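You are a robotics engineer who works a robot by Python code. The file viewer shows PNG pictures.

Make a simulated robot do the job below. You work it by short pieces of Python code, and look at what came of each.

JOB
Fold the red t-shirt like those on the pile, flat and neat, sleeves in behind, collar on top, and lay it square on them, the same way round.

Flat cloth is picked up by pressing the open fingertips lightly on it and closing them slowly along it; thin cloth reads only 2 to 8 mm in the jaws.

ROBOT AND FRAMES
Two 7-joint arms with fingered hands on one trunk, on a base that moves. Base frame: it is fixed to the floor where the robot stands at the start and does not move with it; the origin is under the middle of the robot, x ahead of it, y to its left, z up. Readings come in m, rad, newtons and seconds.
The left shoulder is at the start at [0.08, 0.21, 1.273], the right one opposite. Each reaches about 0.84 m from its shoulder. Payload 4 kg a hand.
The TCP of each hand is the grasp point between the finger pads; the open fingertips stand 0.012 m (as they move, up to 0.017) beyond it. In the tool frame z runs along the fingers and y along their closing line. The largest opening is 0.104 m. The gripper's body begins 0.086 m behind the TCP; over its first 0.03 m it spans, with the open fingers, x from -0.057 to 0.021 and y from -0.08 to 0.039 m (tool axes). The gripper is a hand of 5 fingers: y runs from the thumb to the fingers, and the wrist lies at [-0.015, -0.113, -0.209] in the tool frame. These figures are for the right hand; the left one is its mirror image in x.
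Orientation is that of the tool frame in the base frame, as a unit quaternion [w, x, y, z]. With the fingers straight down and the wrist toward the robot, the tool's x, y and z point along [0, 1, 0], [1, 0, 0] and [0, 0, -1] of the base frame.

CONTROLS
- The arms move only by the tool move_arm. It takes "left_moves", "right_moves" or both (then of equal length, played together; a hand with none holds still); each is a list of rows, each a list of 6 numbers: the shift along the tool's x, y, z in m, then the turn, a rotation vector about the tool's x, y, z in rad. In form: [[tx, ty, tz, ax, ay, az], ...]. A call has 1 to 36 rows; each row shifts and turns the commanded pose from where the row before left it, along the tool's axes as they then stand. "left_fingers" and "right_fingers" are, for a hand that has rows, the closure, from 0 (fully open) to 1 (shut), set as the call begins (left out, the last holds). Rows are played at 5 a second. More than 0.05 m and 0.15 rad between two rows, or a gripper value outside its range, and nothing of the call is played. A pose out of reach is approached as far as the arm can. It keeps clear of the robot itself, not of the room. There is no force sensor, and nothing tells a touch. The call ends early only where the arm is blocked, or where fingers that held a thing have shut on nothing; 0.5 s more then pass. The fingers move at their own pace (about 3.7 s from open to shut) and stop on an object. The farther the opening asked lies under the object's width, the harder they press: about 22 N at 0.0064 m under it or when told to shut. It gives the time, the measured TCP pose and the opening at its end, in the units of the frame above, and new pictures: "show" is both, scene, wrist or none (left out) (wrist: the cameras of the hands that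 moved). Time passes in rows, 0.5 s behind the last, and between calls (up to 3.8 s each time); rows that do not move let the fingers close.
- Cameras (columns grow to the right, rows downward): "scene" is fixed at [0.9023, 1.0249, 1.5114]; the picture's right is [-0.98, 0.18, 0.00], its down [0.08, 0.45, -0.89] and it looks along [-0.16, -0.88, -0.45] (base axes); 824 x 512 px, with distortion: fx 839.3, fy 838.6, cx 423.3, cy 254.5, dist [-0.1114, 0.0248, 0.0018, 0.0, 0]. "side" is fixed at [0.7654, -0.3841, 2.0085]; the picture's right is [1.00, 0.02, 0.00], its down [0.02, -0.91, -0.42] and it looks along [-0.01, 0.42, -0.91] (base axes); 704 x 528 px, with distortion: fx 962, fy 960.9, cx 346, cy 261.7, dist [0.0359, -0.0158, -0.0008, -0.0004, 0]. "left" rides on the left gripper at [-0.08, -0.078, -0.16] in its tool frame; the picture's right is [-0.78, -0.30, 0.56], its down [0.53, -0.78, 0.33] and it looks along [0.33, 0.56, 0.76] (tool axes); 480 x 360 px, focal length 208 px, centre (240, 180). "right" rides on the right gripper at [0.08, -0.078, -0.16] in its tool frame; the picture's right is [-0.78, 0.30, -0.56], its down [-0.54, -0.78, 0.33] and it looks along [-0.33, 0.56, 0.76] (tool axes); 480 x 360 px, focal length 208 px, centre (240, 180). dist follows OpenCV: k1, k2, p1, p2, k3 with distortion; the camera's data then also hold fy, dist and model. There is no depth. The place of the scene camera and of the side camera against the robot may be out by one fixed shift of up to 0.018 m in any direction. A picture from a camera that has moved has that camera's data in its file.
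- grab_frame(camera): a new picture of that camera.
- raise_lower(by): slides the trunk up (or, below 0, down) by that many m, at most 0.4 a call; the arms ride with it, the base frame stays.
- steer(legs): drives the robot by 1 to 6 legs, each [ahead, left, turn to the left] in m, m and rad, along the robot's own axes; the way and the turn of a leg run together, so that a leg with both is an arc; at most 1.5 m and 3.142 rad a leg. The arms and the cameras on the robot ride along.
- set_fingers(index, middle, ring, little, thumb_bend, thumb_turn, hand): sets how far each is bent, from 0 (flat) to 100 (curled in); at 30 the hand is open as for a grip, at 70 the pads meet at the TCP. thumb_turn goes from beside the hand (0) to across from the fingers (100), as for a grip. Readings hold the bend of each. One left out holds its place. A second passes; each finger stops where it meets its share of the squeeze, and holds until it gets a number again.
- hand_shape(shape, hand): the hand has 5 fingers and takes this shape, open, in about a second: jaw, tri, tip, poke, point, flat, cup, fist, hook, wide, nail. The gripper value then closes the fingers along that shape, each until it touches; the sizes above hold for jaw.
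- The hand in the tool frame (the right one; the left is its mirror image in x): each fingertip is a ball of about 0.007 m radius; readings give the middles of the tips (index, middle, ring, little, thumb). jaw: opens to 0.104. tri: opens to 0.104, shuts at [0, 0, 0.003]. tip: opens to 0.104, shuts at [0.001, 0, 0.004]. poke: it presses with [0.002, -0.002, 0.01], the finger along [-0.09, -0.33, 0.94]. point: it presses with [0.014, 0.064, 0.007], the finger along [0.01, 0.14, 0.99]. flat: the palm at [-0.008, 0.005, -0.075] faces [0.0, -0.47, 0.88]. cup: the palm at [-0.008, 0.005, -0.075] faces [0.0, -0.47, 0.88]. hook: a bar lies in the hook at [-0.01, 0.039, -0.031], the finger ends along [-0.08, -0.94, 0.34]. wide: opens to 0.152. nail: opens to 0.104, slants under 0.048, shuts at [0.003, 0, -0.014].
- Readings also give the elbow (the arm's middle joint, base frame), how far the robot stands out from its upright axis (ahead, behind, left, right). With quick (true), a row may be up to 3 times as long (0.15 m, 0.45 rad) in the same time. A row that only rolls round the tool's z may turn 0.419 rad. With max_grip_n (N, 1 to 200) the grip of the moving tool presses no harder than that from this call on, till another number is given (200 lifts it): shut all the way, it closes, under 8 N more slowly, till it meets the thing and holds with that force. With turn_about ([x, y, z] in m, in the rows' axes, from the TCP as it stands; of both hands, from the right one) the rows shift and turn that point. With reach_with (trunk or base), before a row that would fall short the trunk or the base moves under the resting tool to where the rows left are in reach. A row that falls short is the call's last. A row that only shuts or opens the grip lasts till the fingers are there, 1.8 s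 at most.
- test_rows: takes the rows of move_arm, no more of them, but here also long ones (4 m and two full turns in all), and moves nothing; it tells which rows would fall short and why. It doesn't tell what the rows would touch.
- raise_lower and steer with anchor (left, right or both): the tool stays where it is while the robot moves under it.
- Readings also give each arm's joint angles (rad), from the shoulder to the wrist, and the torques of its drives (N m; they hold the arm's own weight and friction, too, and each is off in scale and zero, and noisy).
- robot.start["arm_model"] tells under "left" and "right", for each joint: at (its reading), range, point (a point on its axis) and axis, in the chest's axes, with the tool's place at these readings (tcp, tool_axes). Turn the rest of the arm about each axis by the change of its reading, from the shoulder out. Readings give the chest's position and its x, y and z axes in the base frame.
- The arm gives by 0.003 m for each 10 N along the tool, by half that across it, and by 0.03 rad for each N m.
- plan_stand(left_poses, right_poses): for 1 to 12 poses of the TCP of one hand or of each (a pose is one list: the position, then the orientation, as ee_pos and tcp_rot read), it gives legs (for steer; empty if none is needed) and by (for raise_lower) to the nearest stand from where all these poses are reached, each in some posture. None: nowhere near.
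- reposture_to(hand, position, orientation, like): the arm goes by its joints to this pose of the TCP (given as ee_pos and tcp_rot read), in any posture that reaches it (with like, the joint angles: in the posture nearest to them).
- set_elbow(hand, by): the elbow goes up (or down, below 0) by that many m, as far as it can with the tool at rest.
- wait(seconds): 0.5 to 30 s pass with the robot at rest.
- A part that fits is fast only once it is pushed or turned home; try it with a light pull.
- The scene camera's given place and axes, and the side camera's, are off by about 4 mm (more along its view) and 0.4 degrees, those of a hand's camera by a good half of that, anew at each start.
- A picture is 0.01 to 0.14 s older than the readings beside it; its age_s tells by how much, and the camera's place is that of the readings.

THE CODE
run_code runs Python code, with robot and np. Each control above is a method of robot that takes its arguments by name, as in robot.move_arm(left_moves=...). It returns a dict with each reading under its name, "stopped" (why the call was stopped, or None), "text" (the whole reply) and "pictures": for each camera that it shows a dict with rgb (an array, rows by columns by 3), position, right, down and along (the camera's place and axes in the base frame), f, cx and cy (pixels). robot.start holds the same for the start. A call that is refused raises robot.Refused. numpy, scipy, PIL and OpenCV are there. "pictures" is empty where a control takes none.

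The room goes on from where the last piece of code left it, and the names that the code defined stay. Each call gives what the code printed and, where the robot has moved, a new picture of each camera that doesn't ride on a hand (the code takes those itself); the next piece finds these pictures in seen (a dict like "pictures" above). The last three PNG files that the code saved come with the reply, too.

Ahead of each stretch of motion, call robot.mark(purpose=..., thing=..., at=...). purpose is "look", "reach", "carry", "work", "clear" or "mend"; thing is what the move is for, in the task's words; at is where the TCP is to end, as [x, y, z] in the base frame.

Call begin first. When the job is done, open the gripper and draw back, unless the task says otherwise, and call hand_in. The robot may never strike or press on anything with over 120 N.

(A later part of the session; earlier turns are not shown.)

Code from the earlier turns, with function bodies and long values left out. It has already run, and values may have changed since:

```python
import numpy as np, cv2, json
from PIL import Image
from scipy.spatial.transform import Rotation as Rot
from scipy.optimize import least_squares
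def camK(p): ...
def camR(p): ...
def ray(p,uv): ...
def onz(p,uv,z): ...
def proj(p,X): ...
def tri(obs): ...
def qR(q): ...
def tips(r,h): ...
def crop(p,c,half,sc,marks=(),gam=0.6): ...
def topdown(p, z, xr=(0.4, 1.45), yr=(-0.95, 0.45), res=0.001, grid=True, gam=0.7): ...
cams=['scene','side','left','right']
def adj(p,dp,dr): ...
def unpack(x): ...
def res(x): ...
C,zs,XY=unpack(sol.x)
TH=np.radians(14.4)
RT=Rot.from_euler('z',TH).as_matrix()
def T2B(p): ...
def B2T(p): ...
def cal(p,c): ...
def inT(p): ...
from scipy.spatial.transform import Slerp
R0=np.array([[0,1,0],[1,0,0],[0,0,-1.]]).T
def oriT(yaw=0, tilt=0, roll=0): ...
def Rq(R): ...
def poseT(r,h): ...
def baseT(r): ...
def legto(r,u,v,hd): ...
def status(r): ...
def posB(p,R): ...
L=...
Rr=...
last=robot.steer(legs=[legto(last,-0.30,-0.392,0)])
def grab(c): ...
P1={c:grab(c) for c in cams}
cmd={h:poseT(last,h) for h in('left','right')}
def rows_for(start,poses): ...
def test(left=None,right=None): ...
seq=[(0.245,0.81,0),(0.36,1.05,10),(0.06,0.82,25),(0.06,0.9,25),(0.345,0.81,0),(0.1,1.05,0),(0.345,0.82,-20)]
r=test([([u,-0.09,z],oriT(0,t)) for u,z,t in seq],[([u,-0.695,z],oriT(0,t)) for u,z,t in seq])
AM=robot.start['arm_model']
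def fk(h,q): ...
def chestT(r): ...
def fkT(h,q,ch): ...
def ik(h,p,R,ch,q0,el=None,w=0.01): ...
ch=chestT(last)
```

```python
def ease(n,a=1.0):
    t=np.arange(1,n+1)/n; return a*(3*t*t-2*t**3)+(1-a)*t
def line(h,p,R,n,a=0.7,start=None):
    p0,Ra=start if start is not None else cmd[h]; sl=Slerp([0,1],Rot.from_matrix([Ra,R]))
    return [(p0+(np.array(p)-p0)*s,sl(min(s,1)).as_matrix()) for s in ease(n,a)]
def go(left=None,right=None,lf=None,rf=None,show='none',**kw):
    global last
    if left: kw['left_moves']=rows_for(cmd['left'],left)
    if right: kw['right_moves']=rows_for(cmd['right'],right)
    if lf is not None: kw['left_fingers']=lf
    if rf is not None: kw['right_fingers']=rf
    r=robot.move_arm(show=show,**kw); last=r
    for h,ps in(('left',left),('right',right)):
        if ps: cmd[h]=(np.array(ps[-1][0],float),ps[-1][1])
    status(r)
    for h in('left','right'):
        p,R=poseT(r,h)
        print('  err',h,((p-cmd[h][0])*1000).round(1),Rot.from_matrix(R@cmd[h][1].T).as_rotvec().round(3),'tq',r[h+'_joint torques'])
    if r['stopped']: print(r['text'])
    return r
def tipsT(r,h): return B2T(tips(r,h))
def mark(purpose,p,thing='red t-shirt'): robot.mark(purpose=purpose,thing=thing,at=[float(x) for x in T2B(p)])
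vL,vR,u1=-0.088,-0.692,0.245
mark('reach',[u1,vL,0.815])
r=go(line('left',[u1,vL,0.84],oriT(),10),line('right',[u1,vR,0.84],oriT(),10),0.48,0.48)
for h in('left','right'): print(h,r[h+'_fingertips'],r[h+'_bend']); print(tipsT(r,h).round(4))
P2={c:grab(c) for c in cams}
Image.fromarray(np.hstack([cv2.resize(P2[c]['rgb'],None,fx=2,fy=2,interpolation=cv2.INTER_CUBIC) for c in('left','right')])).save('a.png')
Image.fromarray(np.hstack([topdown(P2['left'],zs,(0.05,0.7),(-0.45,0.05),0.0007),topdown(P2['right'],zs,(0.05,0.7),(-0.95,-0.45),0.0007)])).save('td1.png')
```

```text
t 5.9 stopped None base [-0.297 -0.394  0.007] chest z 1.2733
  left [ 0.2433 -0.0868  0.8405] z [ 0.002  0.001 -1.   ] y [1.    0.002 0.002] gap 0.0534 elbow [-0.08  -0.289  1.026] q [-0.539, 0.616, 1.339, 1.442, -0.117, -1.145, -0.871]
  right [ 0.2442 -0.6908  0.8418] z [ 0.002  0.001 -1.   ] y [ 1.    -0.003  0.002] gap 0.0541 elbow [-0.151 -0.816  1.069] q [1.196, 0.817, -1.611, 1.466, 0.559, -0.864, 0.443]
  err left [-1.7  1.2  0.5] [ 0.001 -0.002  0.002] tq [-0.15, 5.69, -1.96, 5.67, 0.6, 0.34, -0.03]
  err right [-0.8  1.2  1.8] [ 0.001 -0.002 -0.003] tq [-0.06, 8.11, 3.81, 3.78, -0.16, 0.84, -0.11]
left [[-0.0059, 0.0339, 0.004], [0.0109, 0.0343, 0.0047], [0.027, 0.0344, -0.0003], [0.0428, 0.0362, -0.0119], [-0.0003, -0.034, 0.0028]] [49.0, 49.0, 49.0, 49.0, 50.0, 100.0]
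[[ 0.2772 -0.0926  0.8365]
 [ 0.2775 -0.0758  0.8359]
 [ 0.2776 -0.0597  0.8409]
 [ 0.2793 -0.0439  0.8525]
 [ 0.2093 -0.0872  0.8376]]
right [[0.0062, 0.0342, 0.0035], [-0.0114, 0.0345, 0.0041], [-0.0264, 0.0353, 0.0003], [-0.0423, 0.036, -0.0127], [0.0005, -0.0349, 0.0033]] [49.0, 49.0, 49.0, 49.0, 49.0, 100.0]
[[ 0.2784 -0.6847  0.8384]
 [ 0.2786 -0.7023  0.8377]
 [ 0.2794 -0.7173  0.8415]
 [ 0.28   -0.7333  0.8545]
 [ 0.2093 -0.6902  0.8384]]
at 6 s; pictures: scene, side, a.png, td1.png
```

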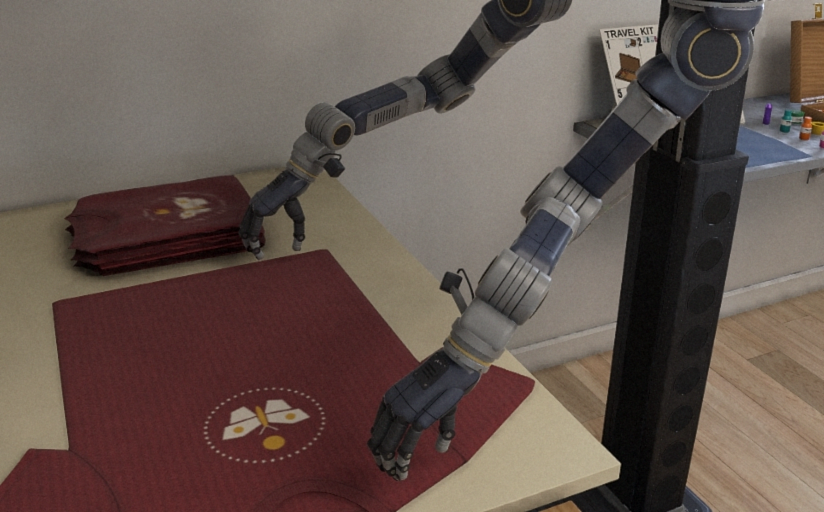

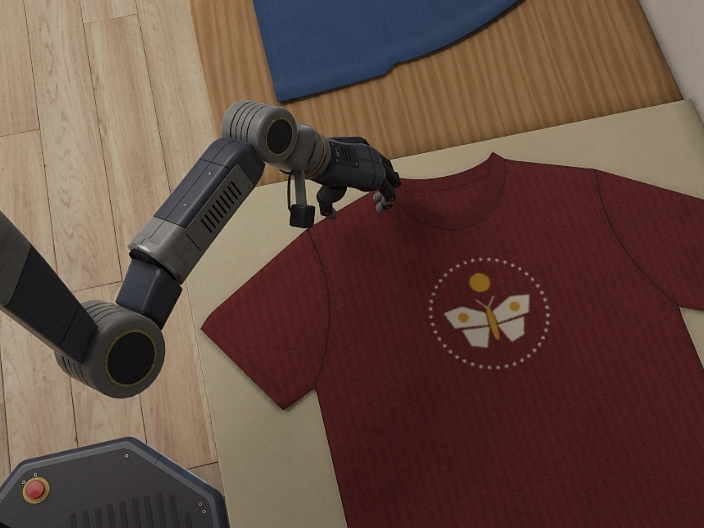

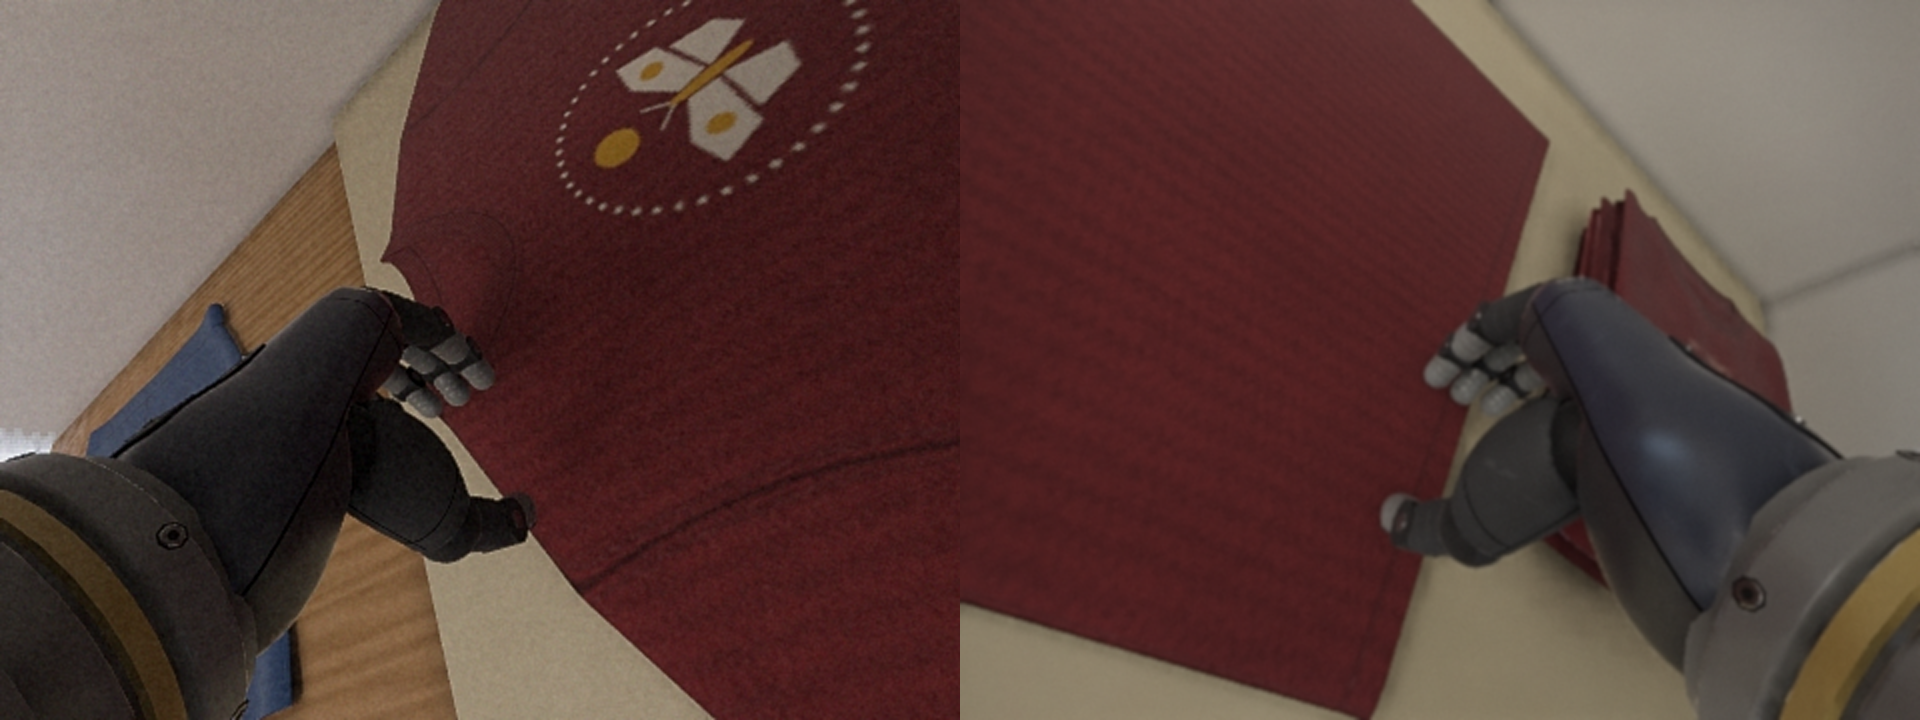

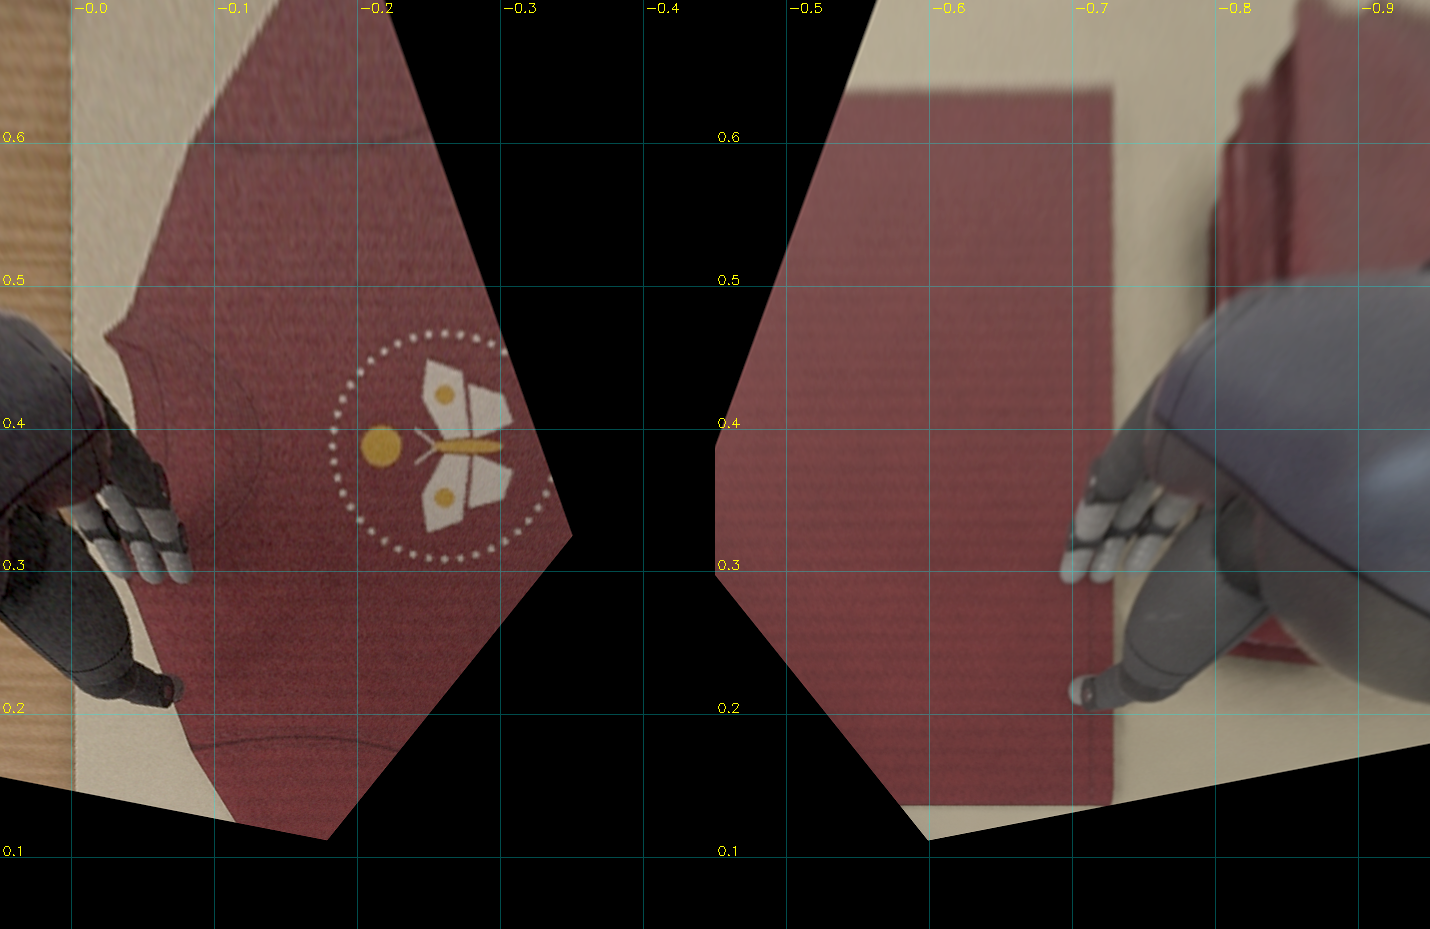

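```python
mark('reach',[u1,vL,0.809])
r=go(line('left',[u1+0.001,vL-0.002,0.809],oriT(0,1),5),line('right',[u1+0.001,vR-0.001,0.8085],oriT(0,0.4),5))
for h in('left','right'): print(h,r[h+'_fingertips'],r[h+'_bend']); print(tipsT(r,h).round(4))
def hands(name='a.png',gam=0.7):
    global PH
    PH={c:grab(c) for c in cams}
    im=np.hstack([cv2.resize(PH[c]['rgb'],None,fx=2,fy=2,interpolation=cv2.INTER_CUBIC) for c in('left','right')])
    Image.fromarray(np.clip((im/255.)**gam*255,0,255).astype(np.uint8)).save(name)
hands()
```

```text
t 7.4 stopped None base [-0.297 -0.394  0.007] chest z 1.2736
  left [ 0.2446 -0.0889  0.8134] z [ 0.018 -0.004 -1.   ] y [1.    0.003 0.018] gap 0.0536 elbow [-0.087 -0.284  1.02 ] q [-0.538, 0.578, 1.349, 1.365, -0.061, -1.054, -0.887]
  right [ 0.2443 -0.6916  0.813 ] z [ 0.008 -0.001 -1.   ] y [ 1.    -0.002  0.008] gap 0.0541 elbow [-0.153 -0.806  1.059] q [1.185, 0.768, -1.625, 1.386, 0.524, -0.784, 0.426]
  err left [-1.4  1.1  4.4] [-0.004 -0.001  0.002] tq [0.19, 4.4, -1.19, 3.47, -0.1, 0.18, -0.02]
  err right [-1.7  1.4  4.5] [-0.001 -0.001 -0.002] tq [-0.84, 7.43, 2.69, 2.01, -0.07, 0.28, -0.24]
left [[-0.0059, 0.0339, 0.004], [0.0109, 0.0343, 0.0047], [0.027, 0.0344, -0.0003], [0.0428, 0.0362, -0.0119], [0.0001, -0.0342, 0.0029]] [49.0, 49.0, 49.0, 49.0, 50.0, 100.0]
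[[ 0.2786 -0.0947  0.81  ]
 [ 0.2789 -0.0779  0.8093]
 [ 0.2789 -0.0618  0.8142]
 [ 0.2804 -0.046   0.8258]
 [ 0.2104 -0.0889  0.8099]]
right [[0.0062, 0.0342, 0.0035], [-0.0114, 0.0345, 0.0041], [-0.0264, 0.0353, 0.0003], [-0.0423, 0.036, -0.0127], [0.0005, -0.0349, 0.0033]] [49.0, 49.0, 49.0, 49.0, 49.0, 100.0]
[[ 0.2785 -0.6854  0.8098]
 [ 0.2788 -0.703   0.8092]
 [ 0.2795 -0.718   0.813 ]
 [ 0.2801 -0.7339  0.826 ]
 [ 0.2094 -0.691   0.8094]]
at 7 s; pictures: scene, side, a.png
```

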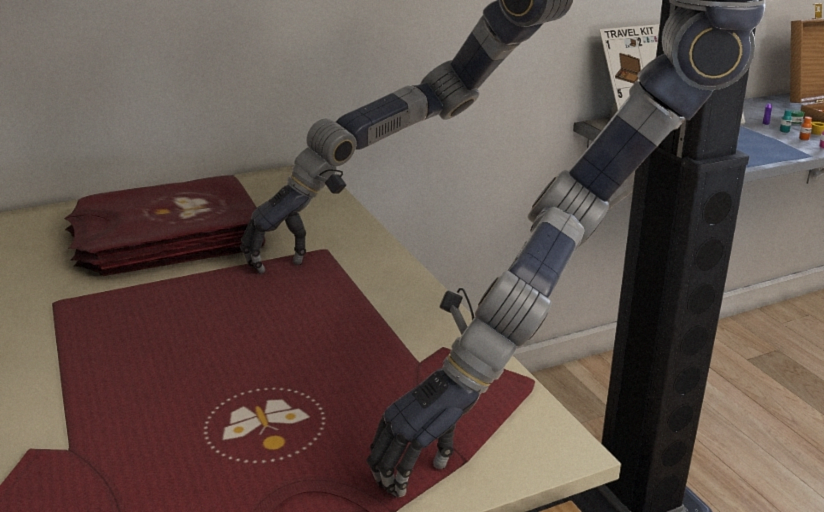

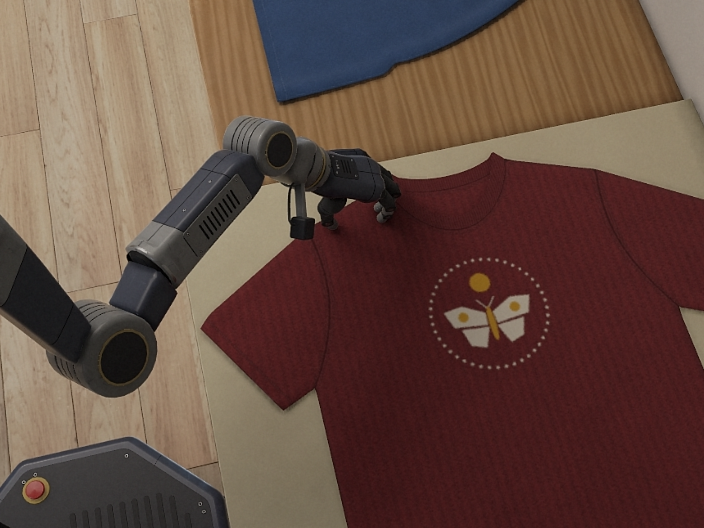

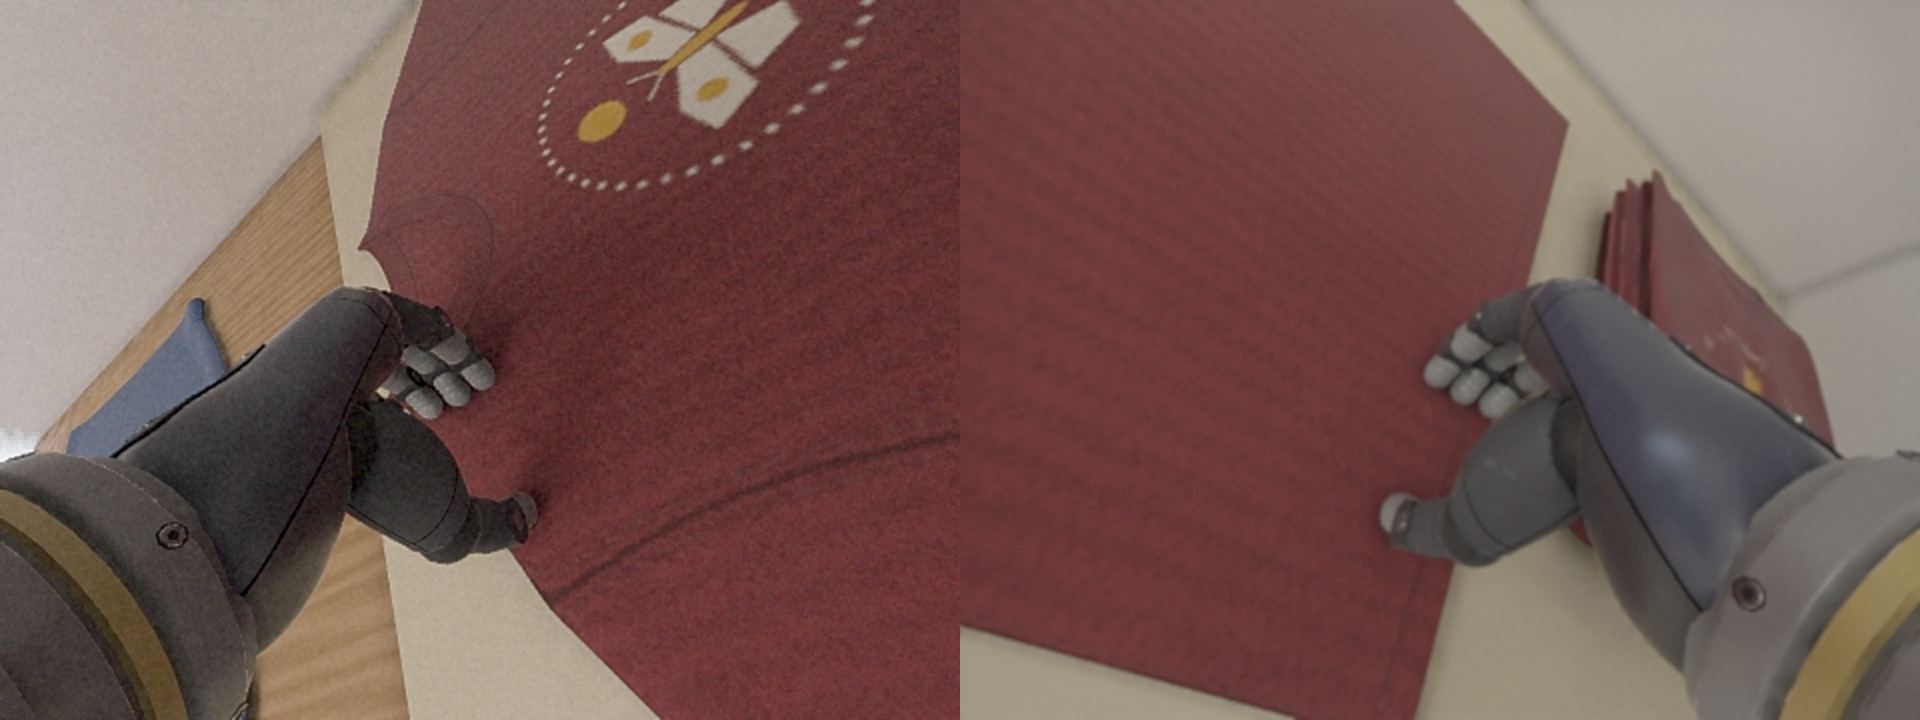

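```python
def hold(h,n): return [cmd[h]]*n
mark('work',[u1,vL,0.812])
r=go(hold('left',10),hold('right',10),1.0,1.0)
for h in('left','right'): print(h,r[h+'_fingertips'],r[h+'_bend']); print(tipsT(r,h).round(4))
hands()
```

```text
t 11.9 stopped None base [-0.297 -0.394  0.007] chest z 1.2734
  left [ 0.2446 -0.0895  0.813 ] z [ 0.021 -0.004 -1.   ] y [ 1.    -0.     0.021] gap 0.0 elbow [-0.088 -0.284  1.019] q [-0.541, 0.576, 1.351, 1.367, -0.058, -1.051, -0.888]
  right [ 0.2447 -0.6917  0.8138] z [ 0.01  0.   -1.  ] y [ 1.    -0.002  0.01 ] gap 0.0 elbow [-0.152 -0.806  1.059] q [1.183, 0.77, -1.623, 1.386, 0.522, -0.785, 0.426]
  err left [-1.4  0.5  4. ] [-0.004 -0.003 -0.   ] tq [0.86, 4.42, -1.12, 3.58, -0.19, 0.22, -0.05]
  err right [-1.3  1.3  5.3] [ 0.    -0.003 -0.002] tq [-0.12, 6.87, 2.17, 1.65, -0.13, 0.27, -0.16]
left [[-0.0071, -0.0004, 0.0035], [0.0112, -0.001, 0.0027], [0.0264, -0.0001, 0.0005], [0.0429, 0.0016, -0.0116], [-0.0016, -0.0161, 0.0022]] [71.0, 72.0, 72.0, 72.0, 62.0, 100.0]
[[ 0.2443 -0.0967  0.8095]
 [ 0.2437 -0.0784  0.8102]
 [ 0.2445 -0.0631  0.8124]
 [ 0.246  -0.0466  0.8245]
 [ 0.2286 -0.0912  0.8105]]
right [[0.0065, 0.0021, 0.004], [-0.01, 0.0033, 0.005], [-0.0282, 0.0, 0.001], [-0.0431, 0.0013, -0.012], [-0.0001, -0.013, 0.004]] [70.0, 71.0, 72.0, 72.0, 67.0, 100.0]
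[[ 0.2468 -0.6852  0.8098]
 [ 0.248  -0.7017  0.8088]
 [ 0.2446 -0.7199  0.8128]
 [ 0.2458 -0.7348  0.8258]
 [ 0.2317 -0.6918  0.8097]]
at 12 s; pictures: scene, side, a.png
```

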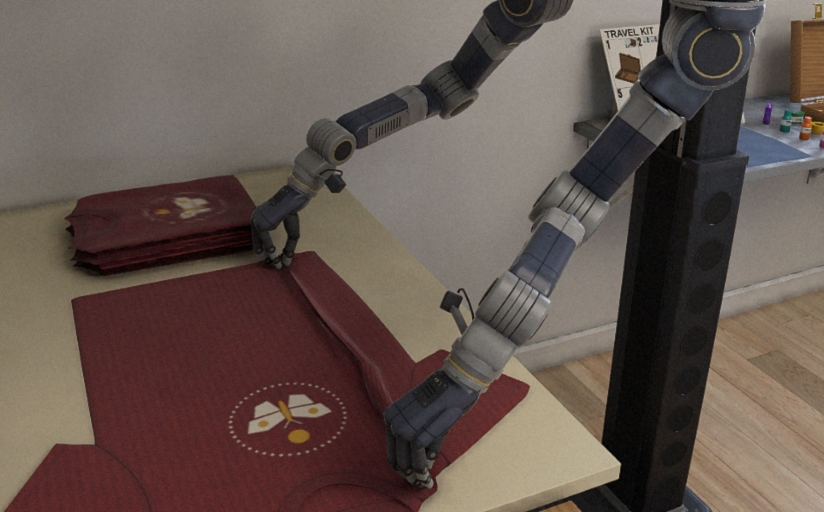

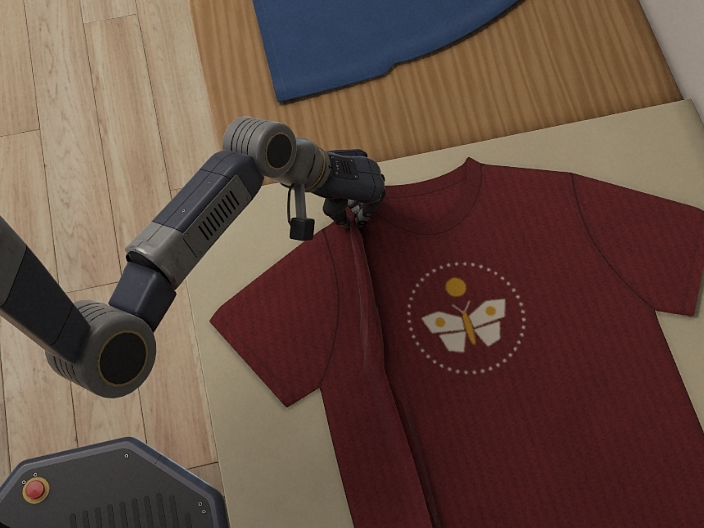

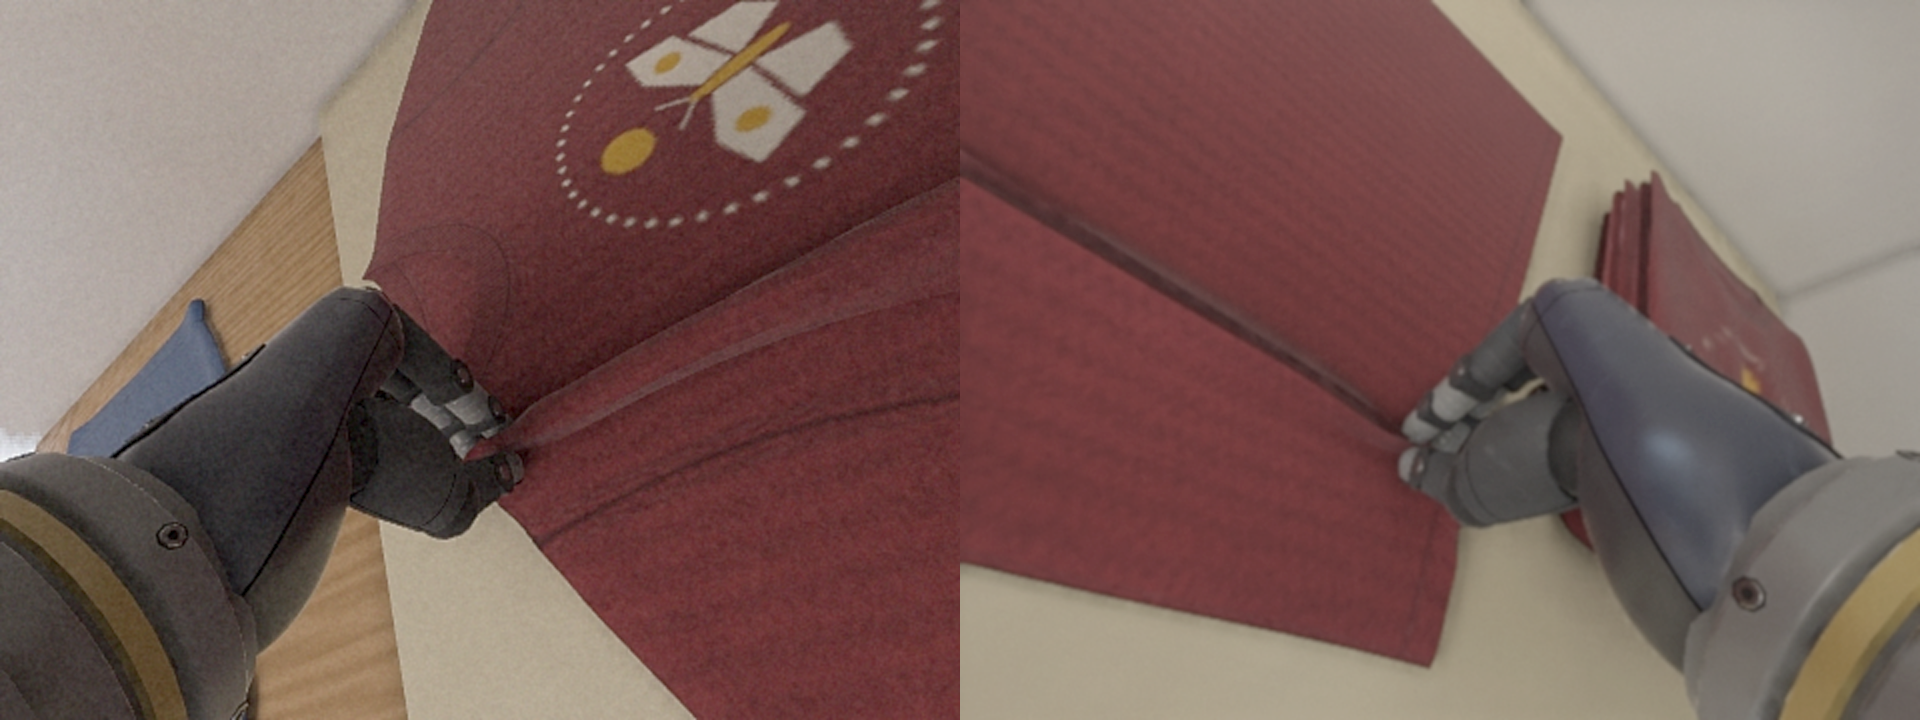

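```python
Image.fromarray(np.vstack([np.hstack([crop(PH['left'],(245,222),45,8),crop(PH['right'],(230,222),45,8)]),np.hstack([crop(PH['side'],(350,220),45,8),crop(PH['scene'],(280,255),45,8)])])).save('a.png')
def tdboth(z=zs,xr=(-0.1,0.85),yr=(-1.25,0.1),res=0.001):
    a=topdown(PH['scene'],z,xr,yr,res); b=topdown(PH['side'],z,xr,yr,res)
    mb=topdown(dict(PH['side'],rgb=np.full_like(PH['side']['rgb'],255)),z,xr,yr,res,grid=False)[...,:1]>250
    return np.where(mb,b,a)
Image.fromarray(topdown(PH['scene'],zs,(-0.1,0.85),(-1.25,0.1))).save('td1.png')
```

```text
at 12 s; pictures: a.png, td1.png
```

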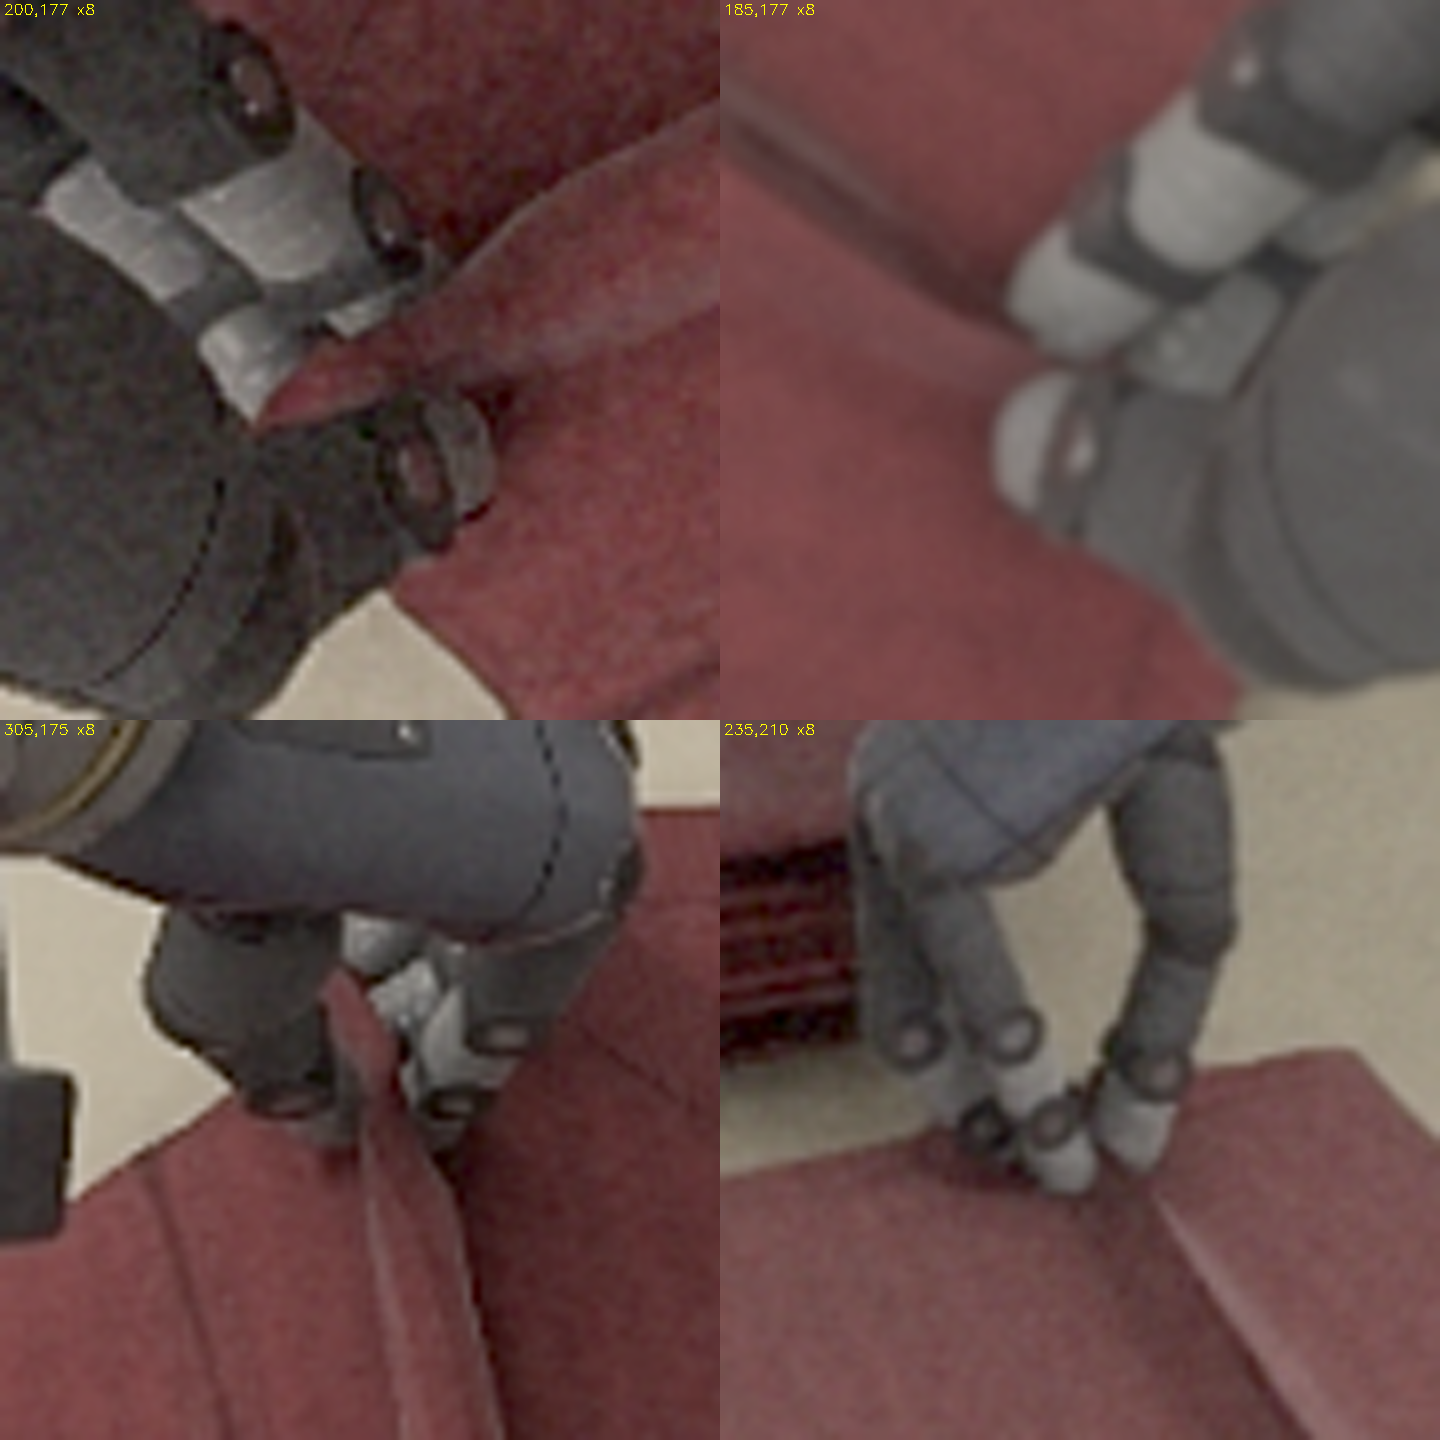

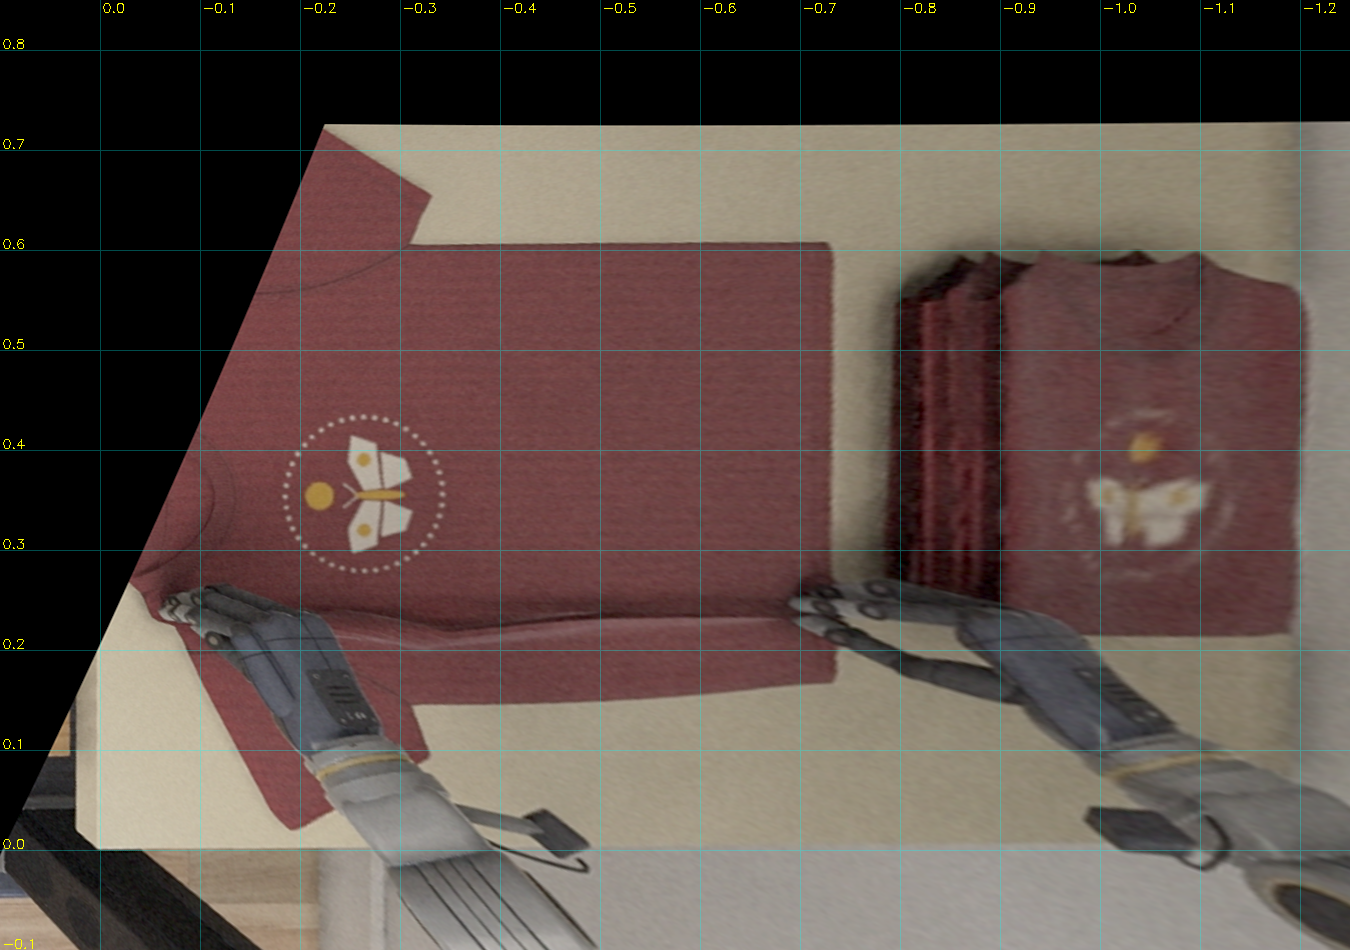

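```python
mark('work',[0.265,vL,0.865])
r=go(line('left',[0.262,vL-0.002,0.865],oriT(0,2),6),line('right',[0.262,vR-0.001,0.865],oriT(0,2),6))
for h in('left','right'): print(h,r[h+'_fingertips'],r[h+'_bend'])
hands()
```

```text
t 13.7 stopped None base [-0.297 -0.394  0.007] chest z 1.273
  left [ 0.2604 -0.0891  0.8661] z [ 0.033 -0.007 -0.999] y [0.999 0.003 0.033] gap 0.0 elbow [-0.066 -0.291  1.034] q [-0.51, 0.668, 1.299, 1.454, -0.136, -1.175, -0.862]
  right [ 0.2607 -0.6913  0.8664] z [ 0.03  -0.002 -1.   ] y [ 1.    -0.003  0.03 ] gap 0.0 elbow [-0.139 -0.82   1.077] q [1.152, 0.859, -1.562, 1.477, 0.576, -0.888, 0.456]
  err left [-1.6  0.9  1.1] [-0.007  0.002  0.002] tq [-0.18, 6.55, -2.23, 5.79, 0.47, 0.47, 0.03]
  err right [-1.3  1.7  1.4] [-0.002  0.005 -0.003] tq [0.05, 9.45, 4.69, 3.23, -0.23, 0.88, -0.14]
left [[-0.0071, -0.0004, 0.0035], [0.011, -0.0014, 0.0036], [0.0264, -0.0001, 0.0005], [0.0429, 0.0016, -0.0116], [-0.0015, -0.0154, 0.0023]] [71.0, 72.0, 72.0, 72.0, 63.0, 100.0]
right [[0.0065, 0.0021, 0.004], [-0.0103, 0.0037, 0.0051], [-0.028, -0.0007, 0.0], [-0.0431, 0.0013, -0.012], [-0.0001, -0.013, 0.004]] [70.0, 70.0, 72.0, 72.0, 67.0, 100.0]
at 14 s; pictures: scene, side, a.png
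```

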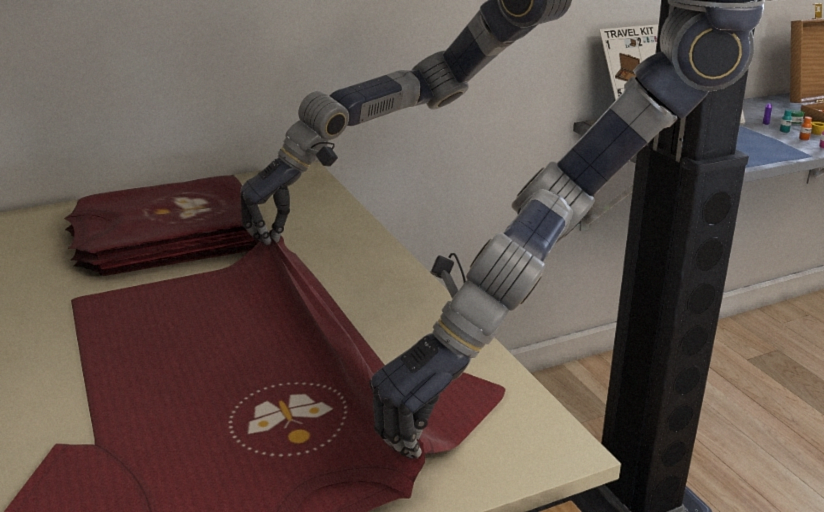

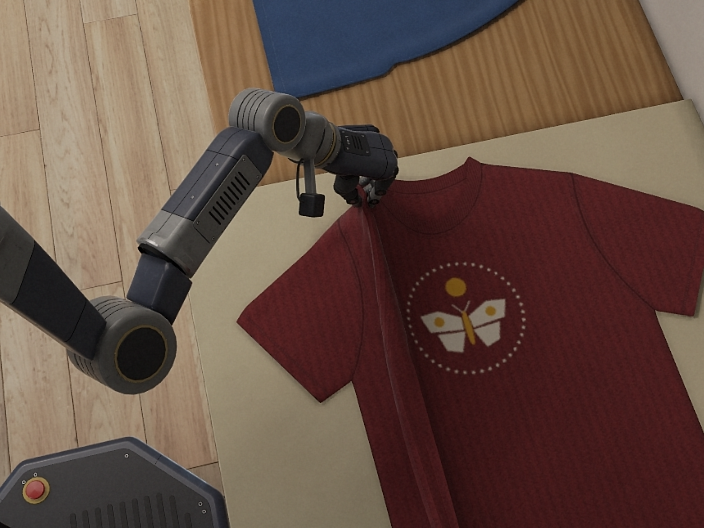

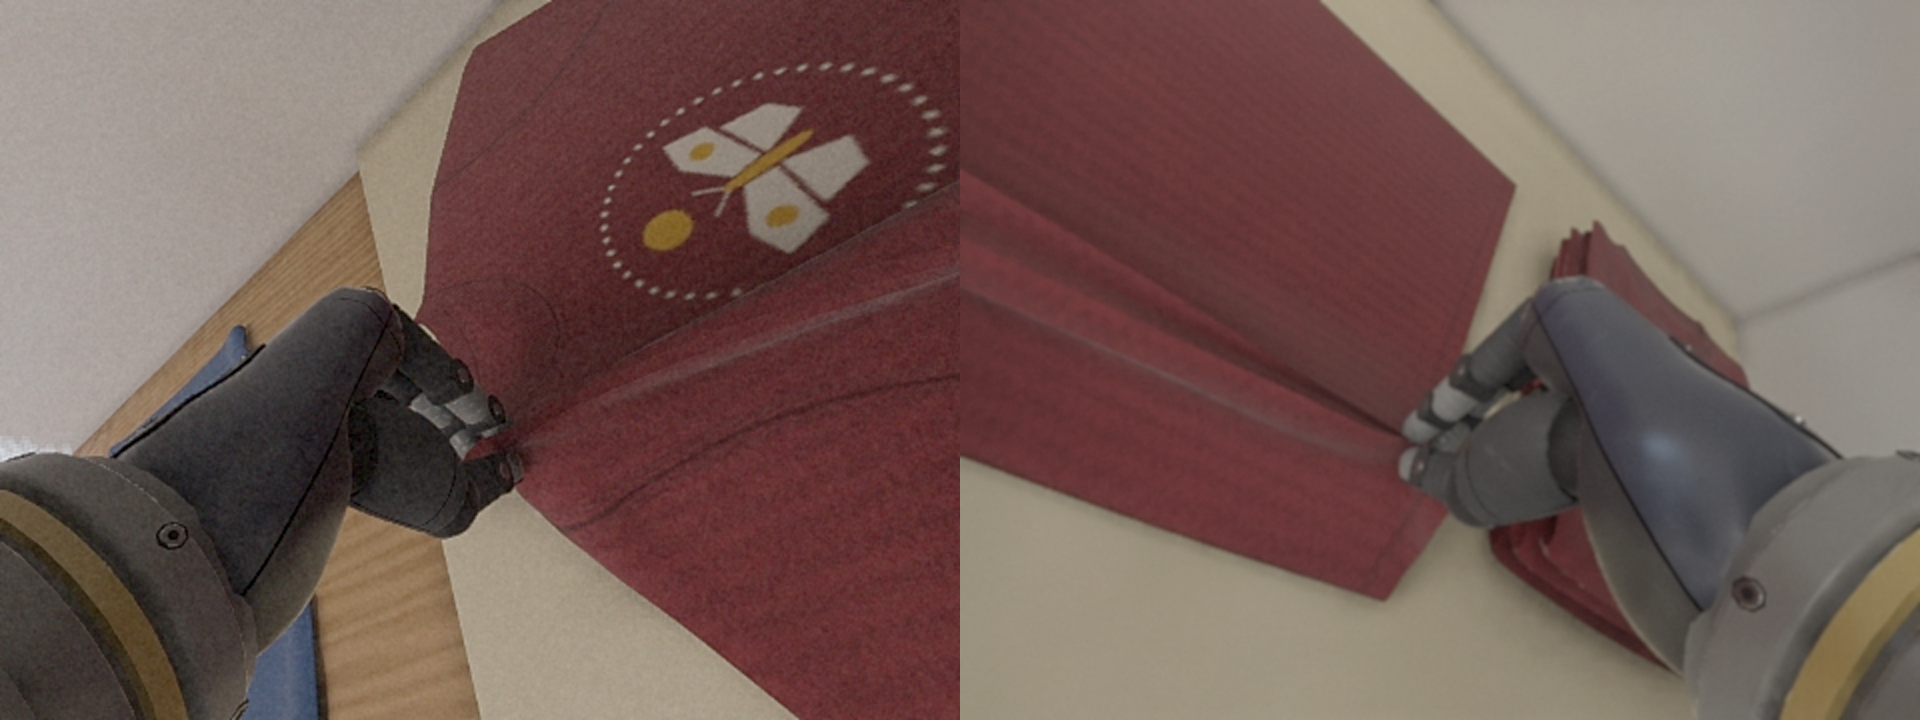

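```python
mark('work',[0.365,vL,1.06])
Lp=line('left',[0.365,vL+0.001,1.06],oriT(0,8),12); Rp=line('right',[0.365,vR-0.004,1.06],oriT(0,8),12)
print(test(Lp,Rp)['text'].split('\n')[0])
r=go(Lp,Rp)
hands()
```

```text
every row is in reach
t 16.9 stopped None base [-0.297 -0.394  0.007] chest z 1.2726
  left [ 0.3633 -0.0861  1.0608] z [ 0.14  -0.005 -0.99 ] y [0.99  0.002 0.14 ] gap 0.0 elbow [ 0.036 -0.28   1.138] q [-0.297, 1.14, 1.03, 1.323, -0.433, -1.354, -0.752]
  right [ 0.3634 -0.6943  1.0619] z [ 0.139 -0.    -0.99 ] y [0.99  0.002 0.139] gap 0.0 elbow [-0.044 -0.834  1.177] q [0.869, 1.267, -1.237, 1.346, 0.883, -1.08, 0.424]
  err left [-1.7  0.9  0.8] [-0.005 -0.001  0.001] tq [0.86, 9.6, -3.27, 3.92, 0.53, 0.6, -0.05]
  err right [-1.6  1.7  1.9] [-0.001 -0.     0.002] tq [-0.25, 13.21, 5.18, 1.75, -0.41, 1.0, -0.21]
at 17 s; pictures: scene, side, a.png
```

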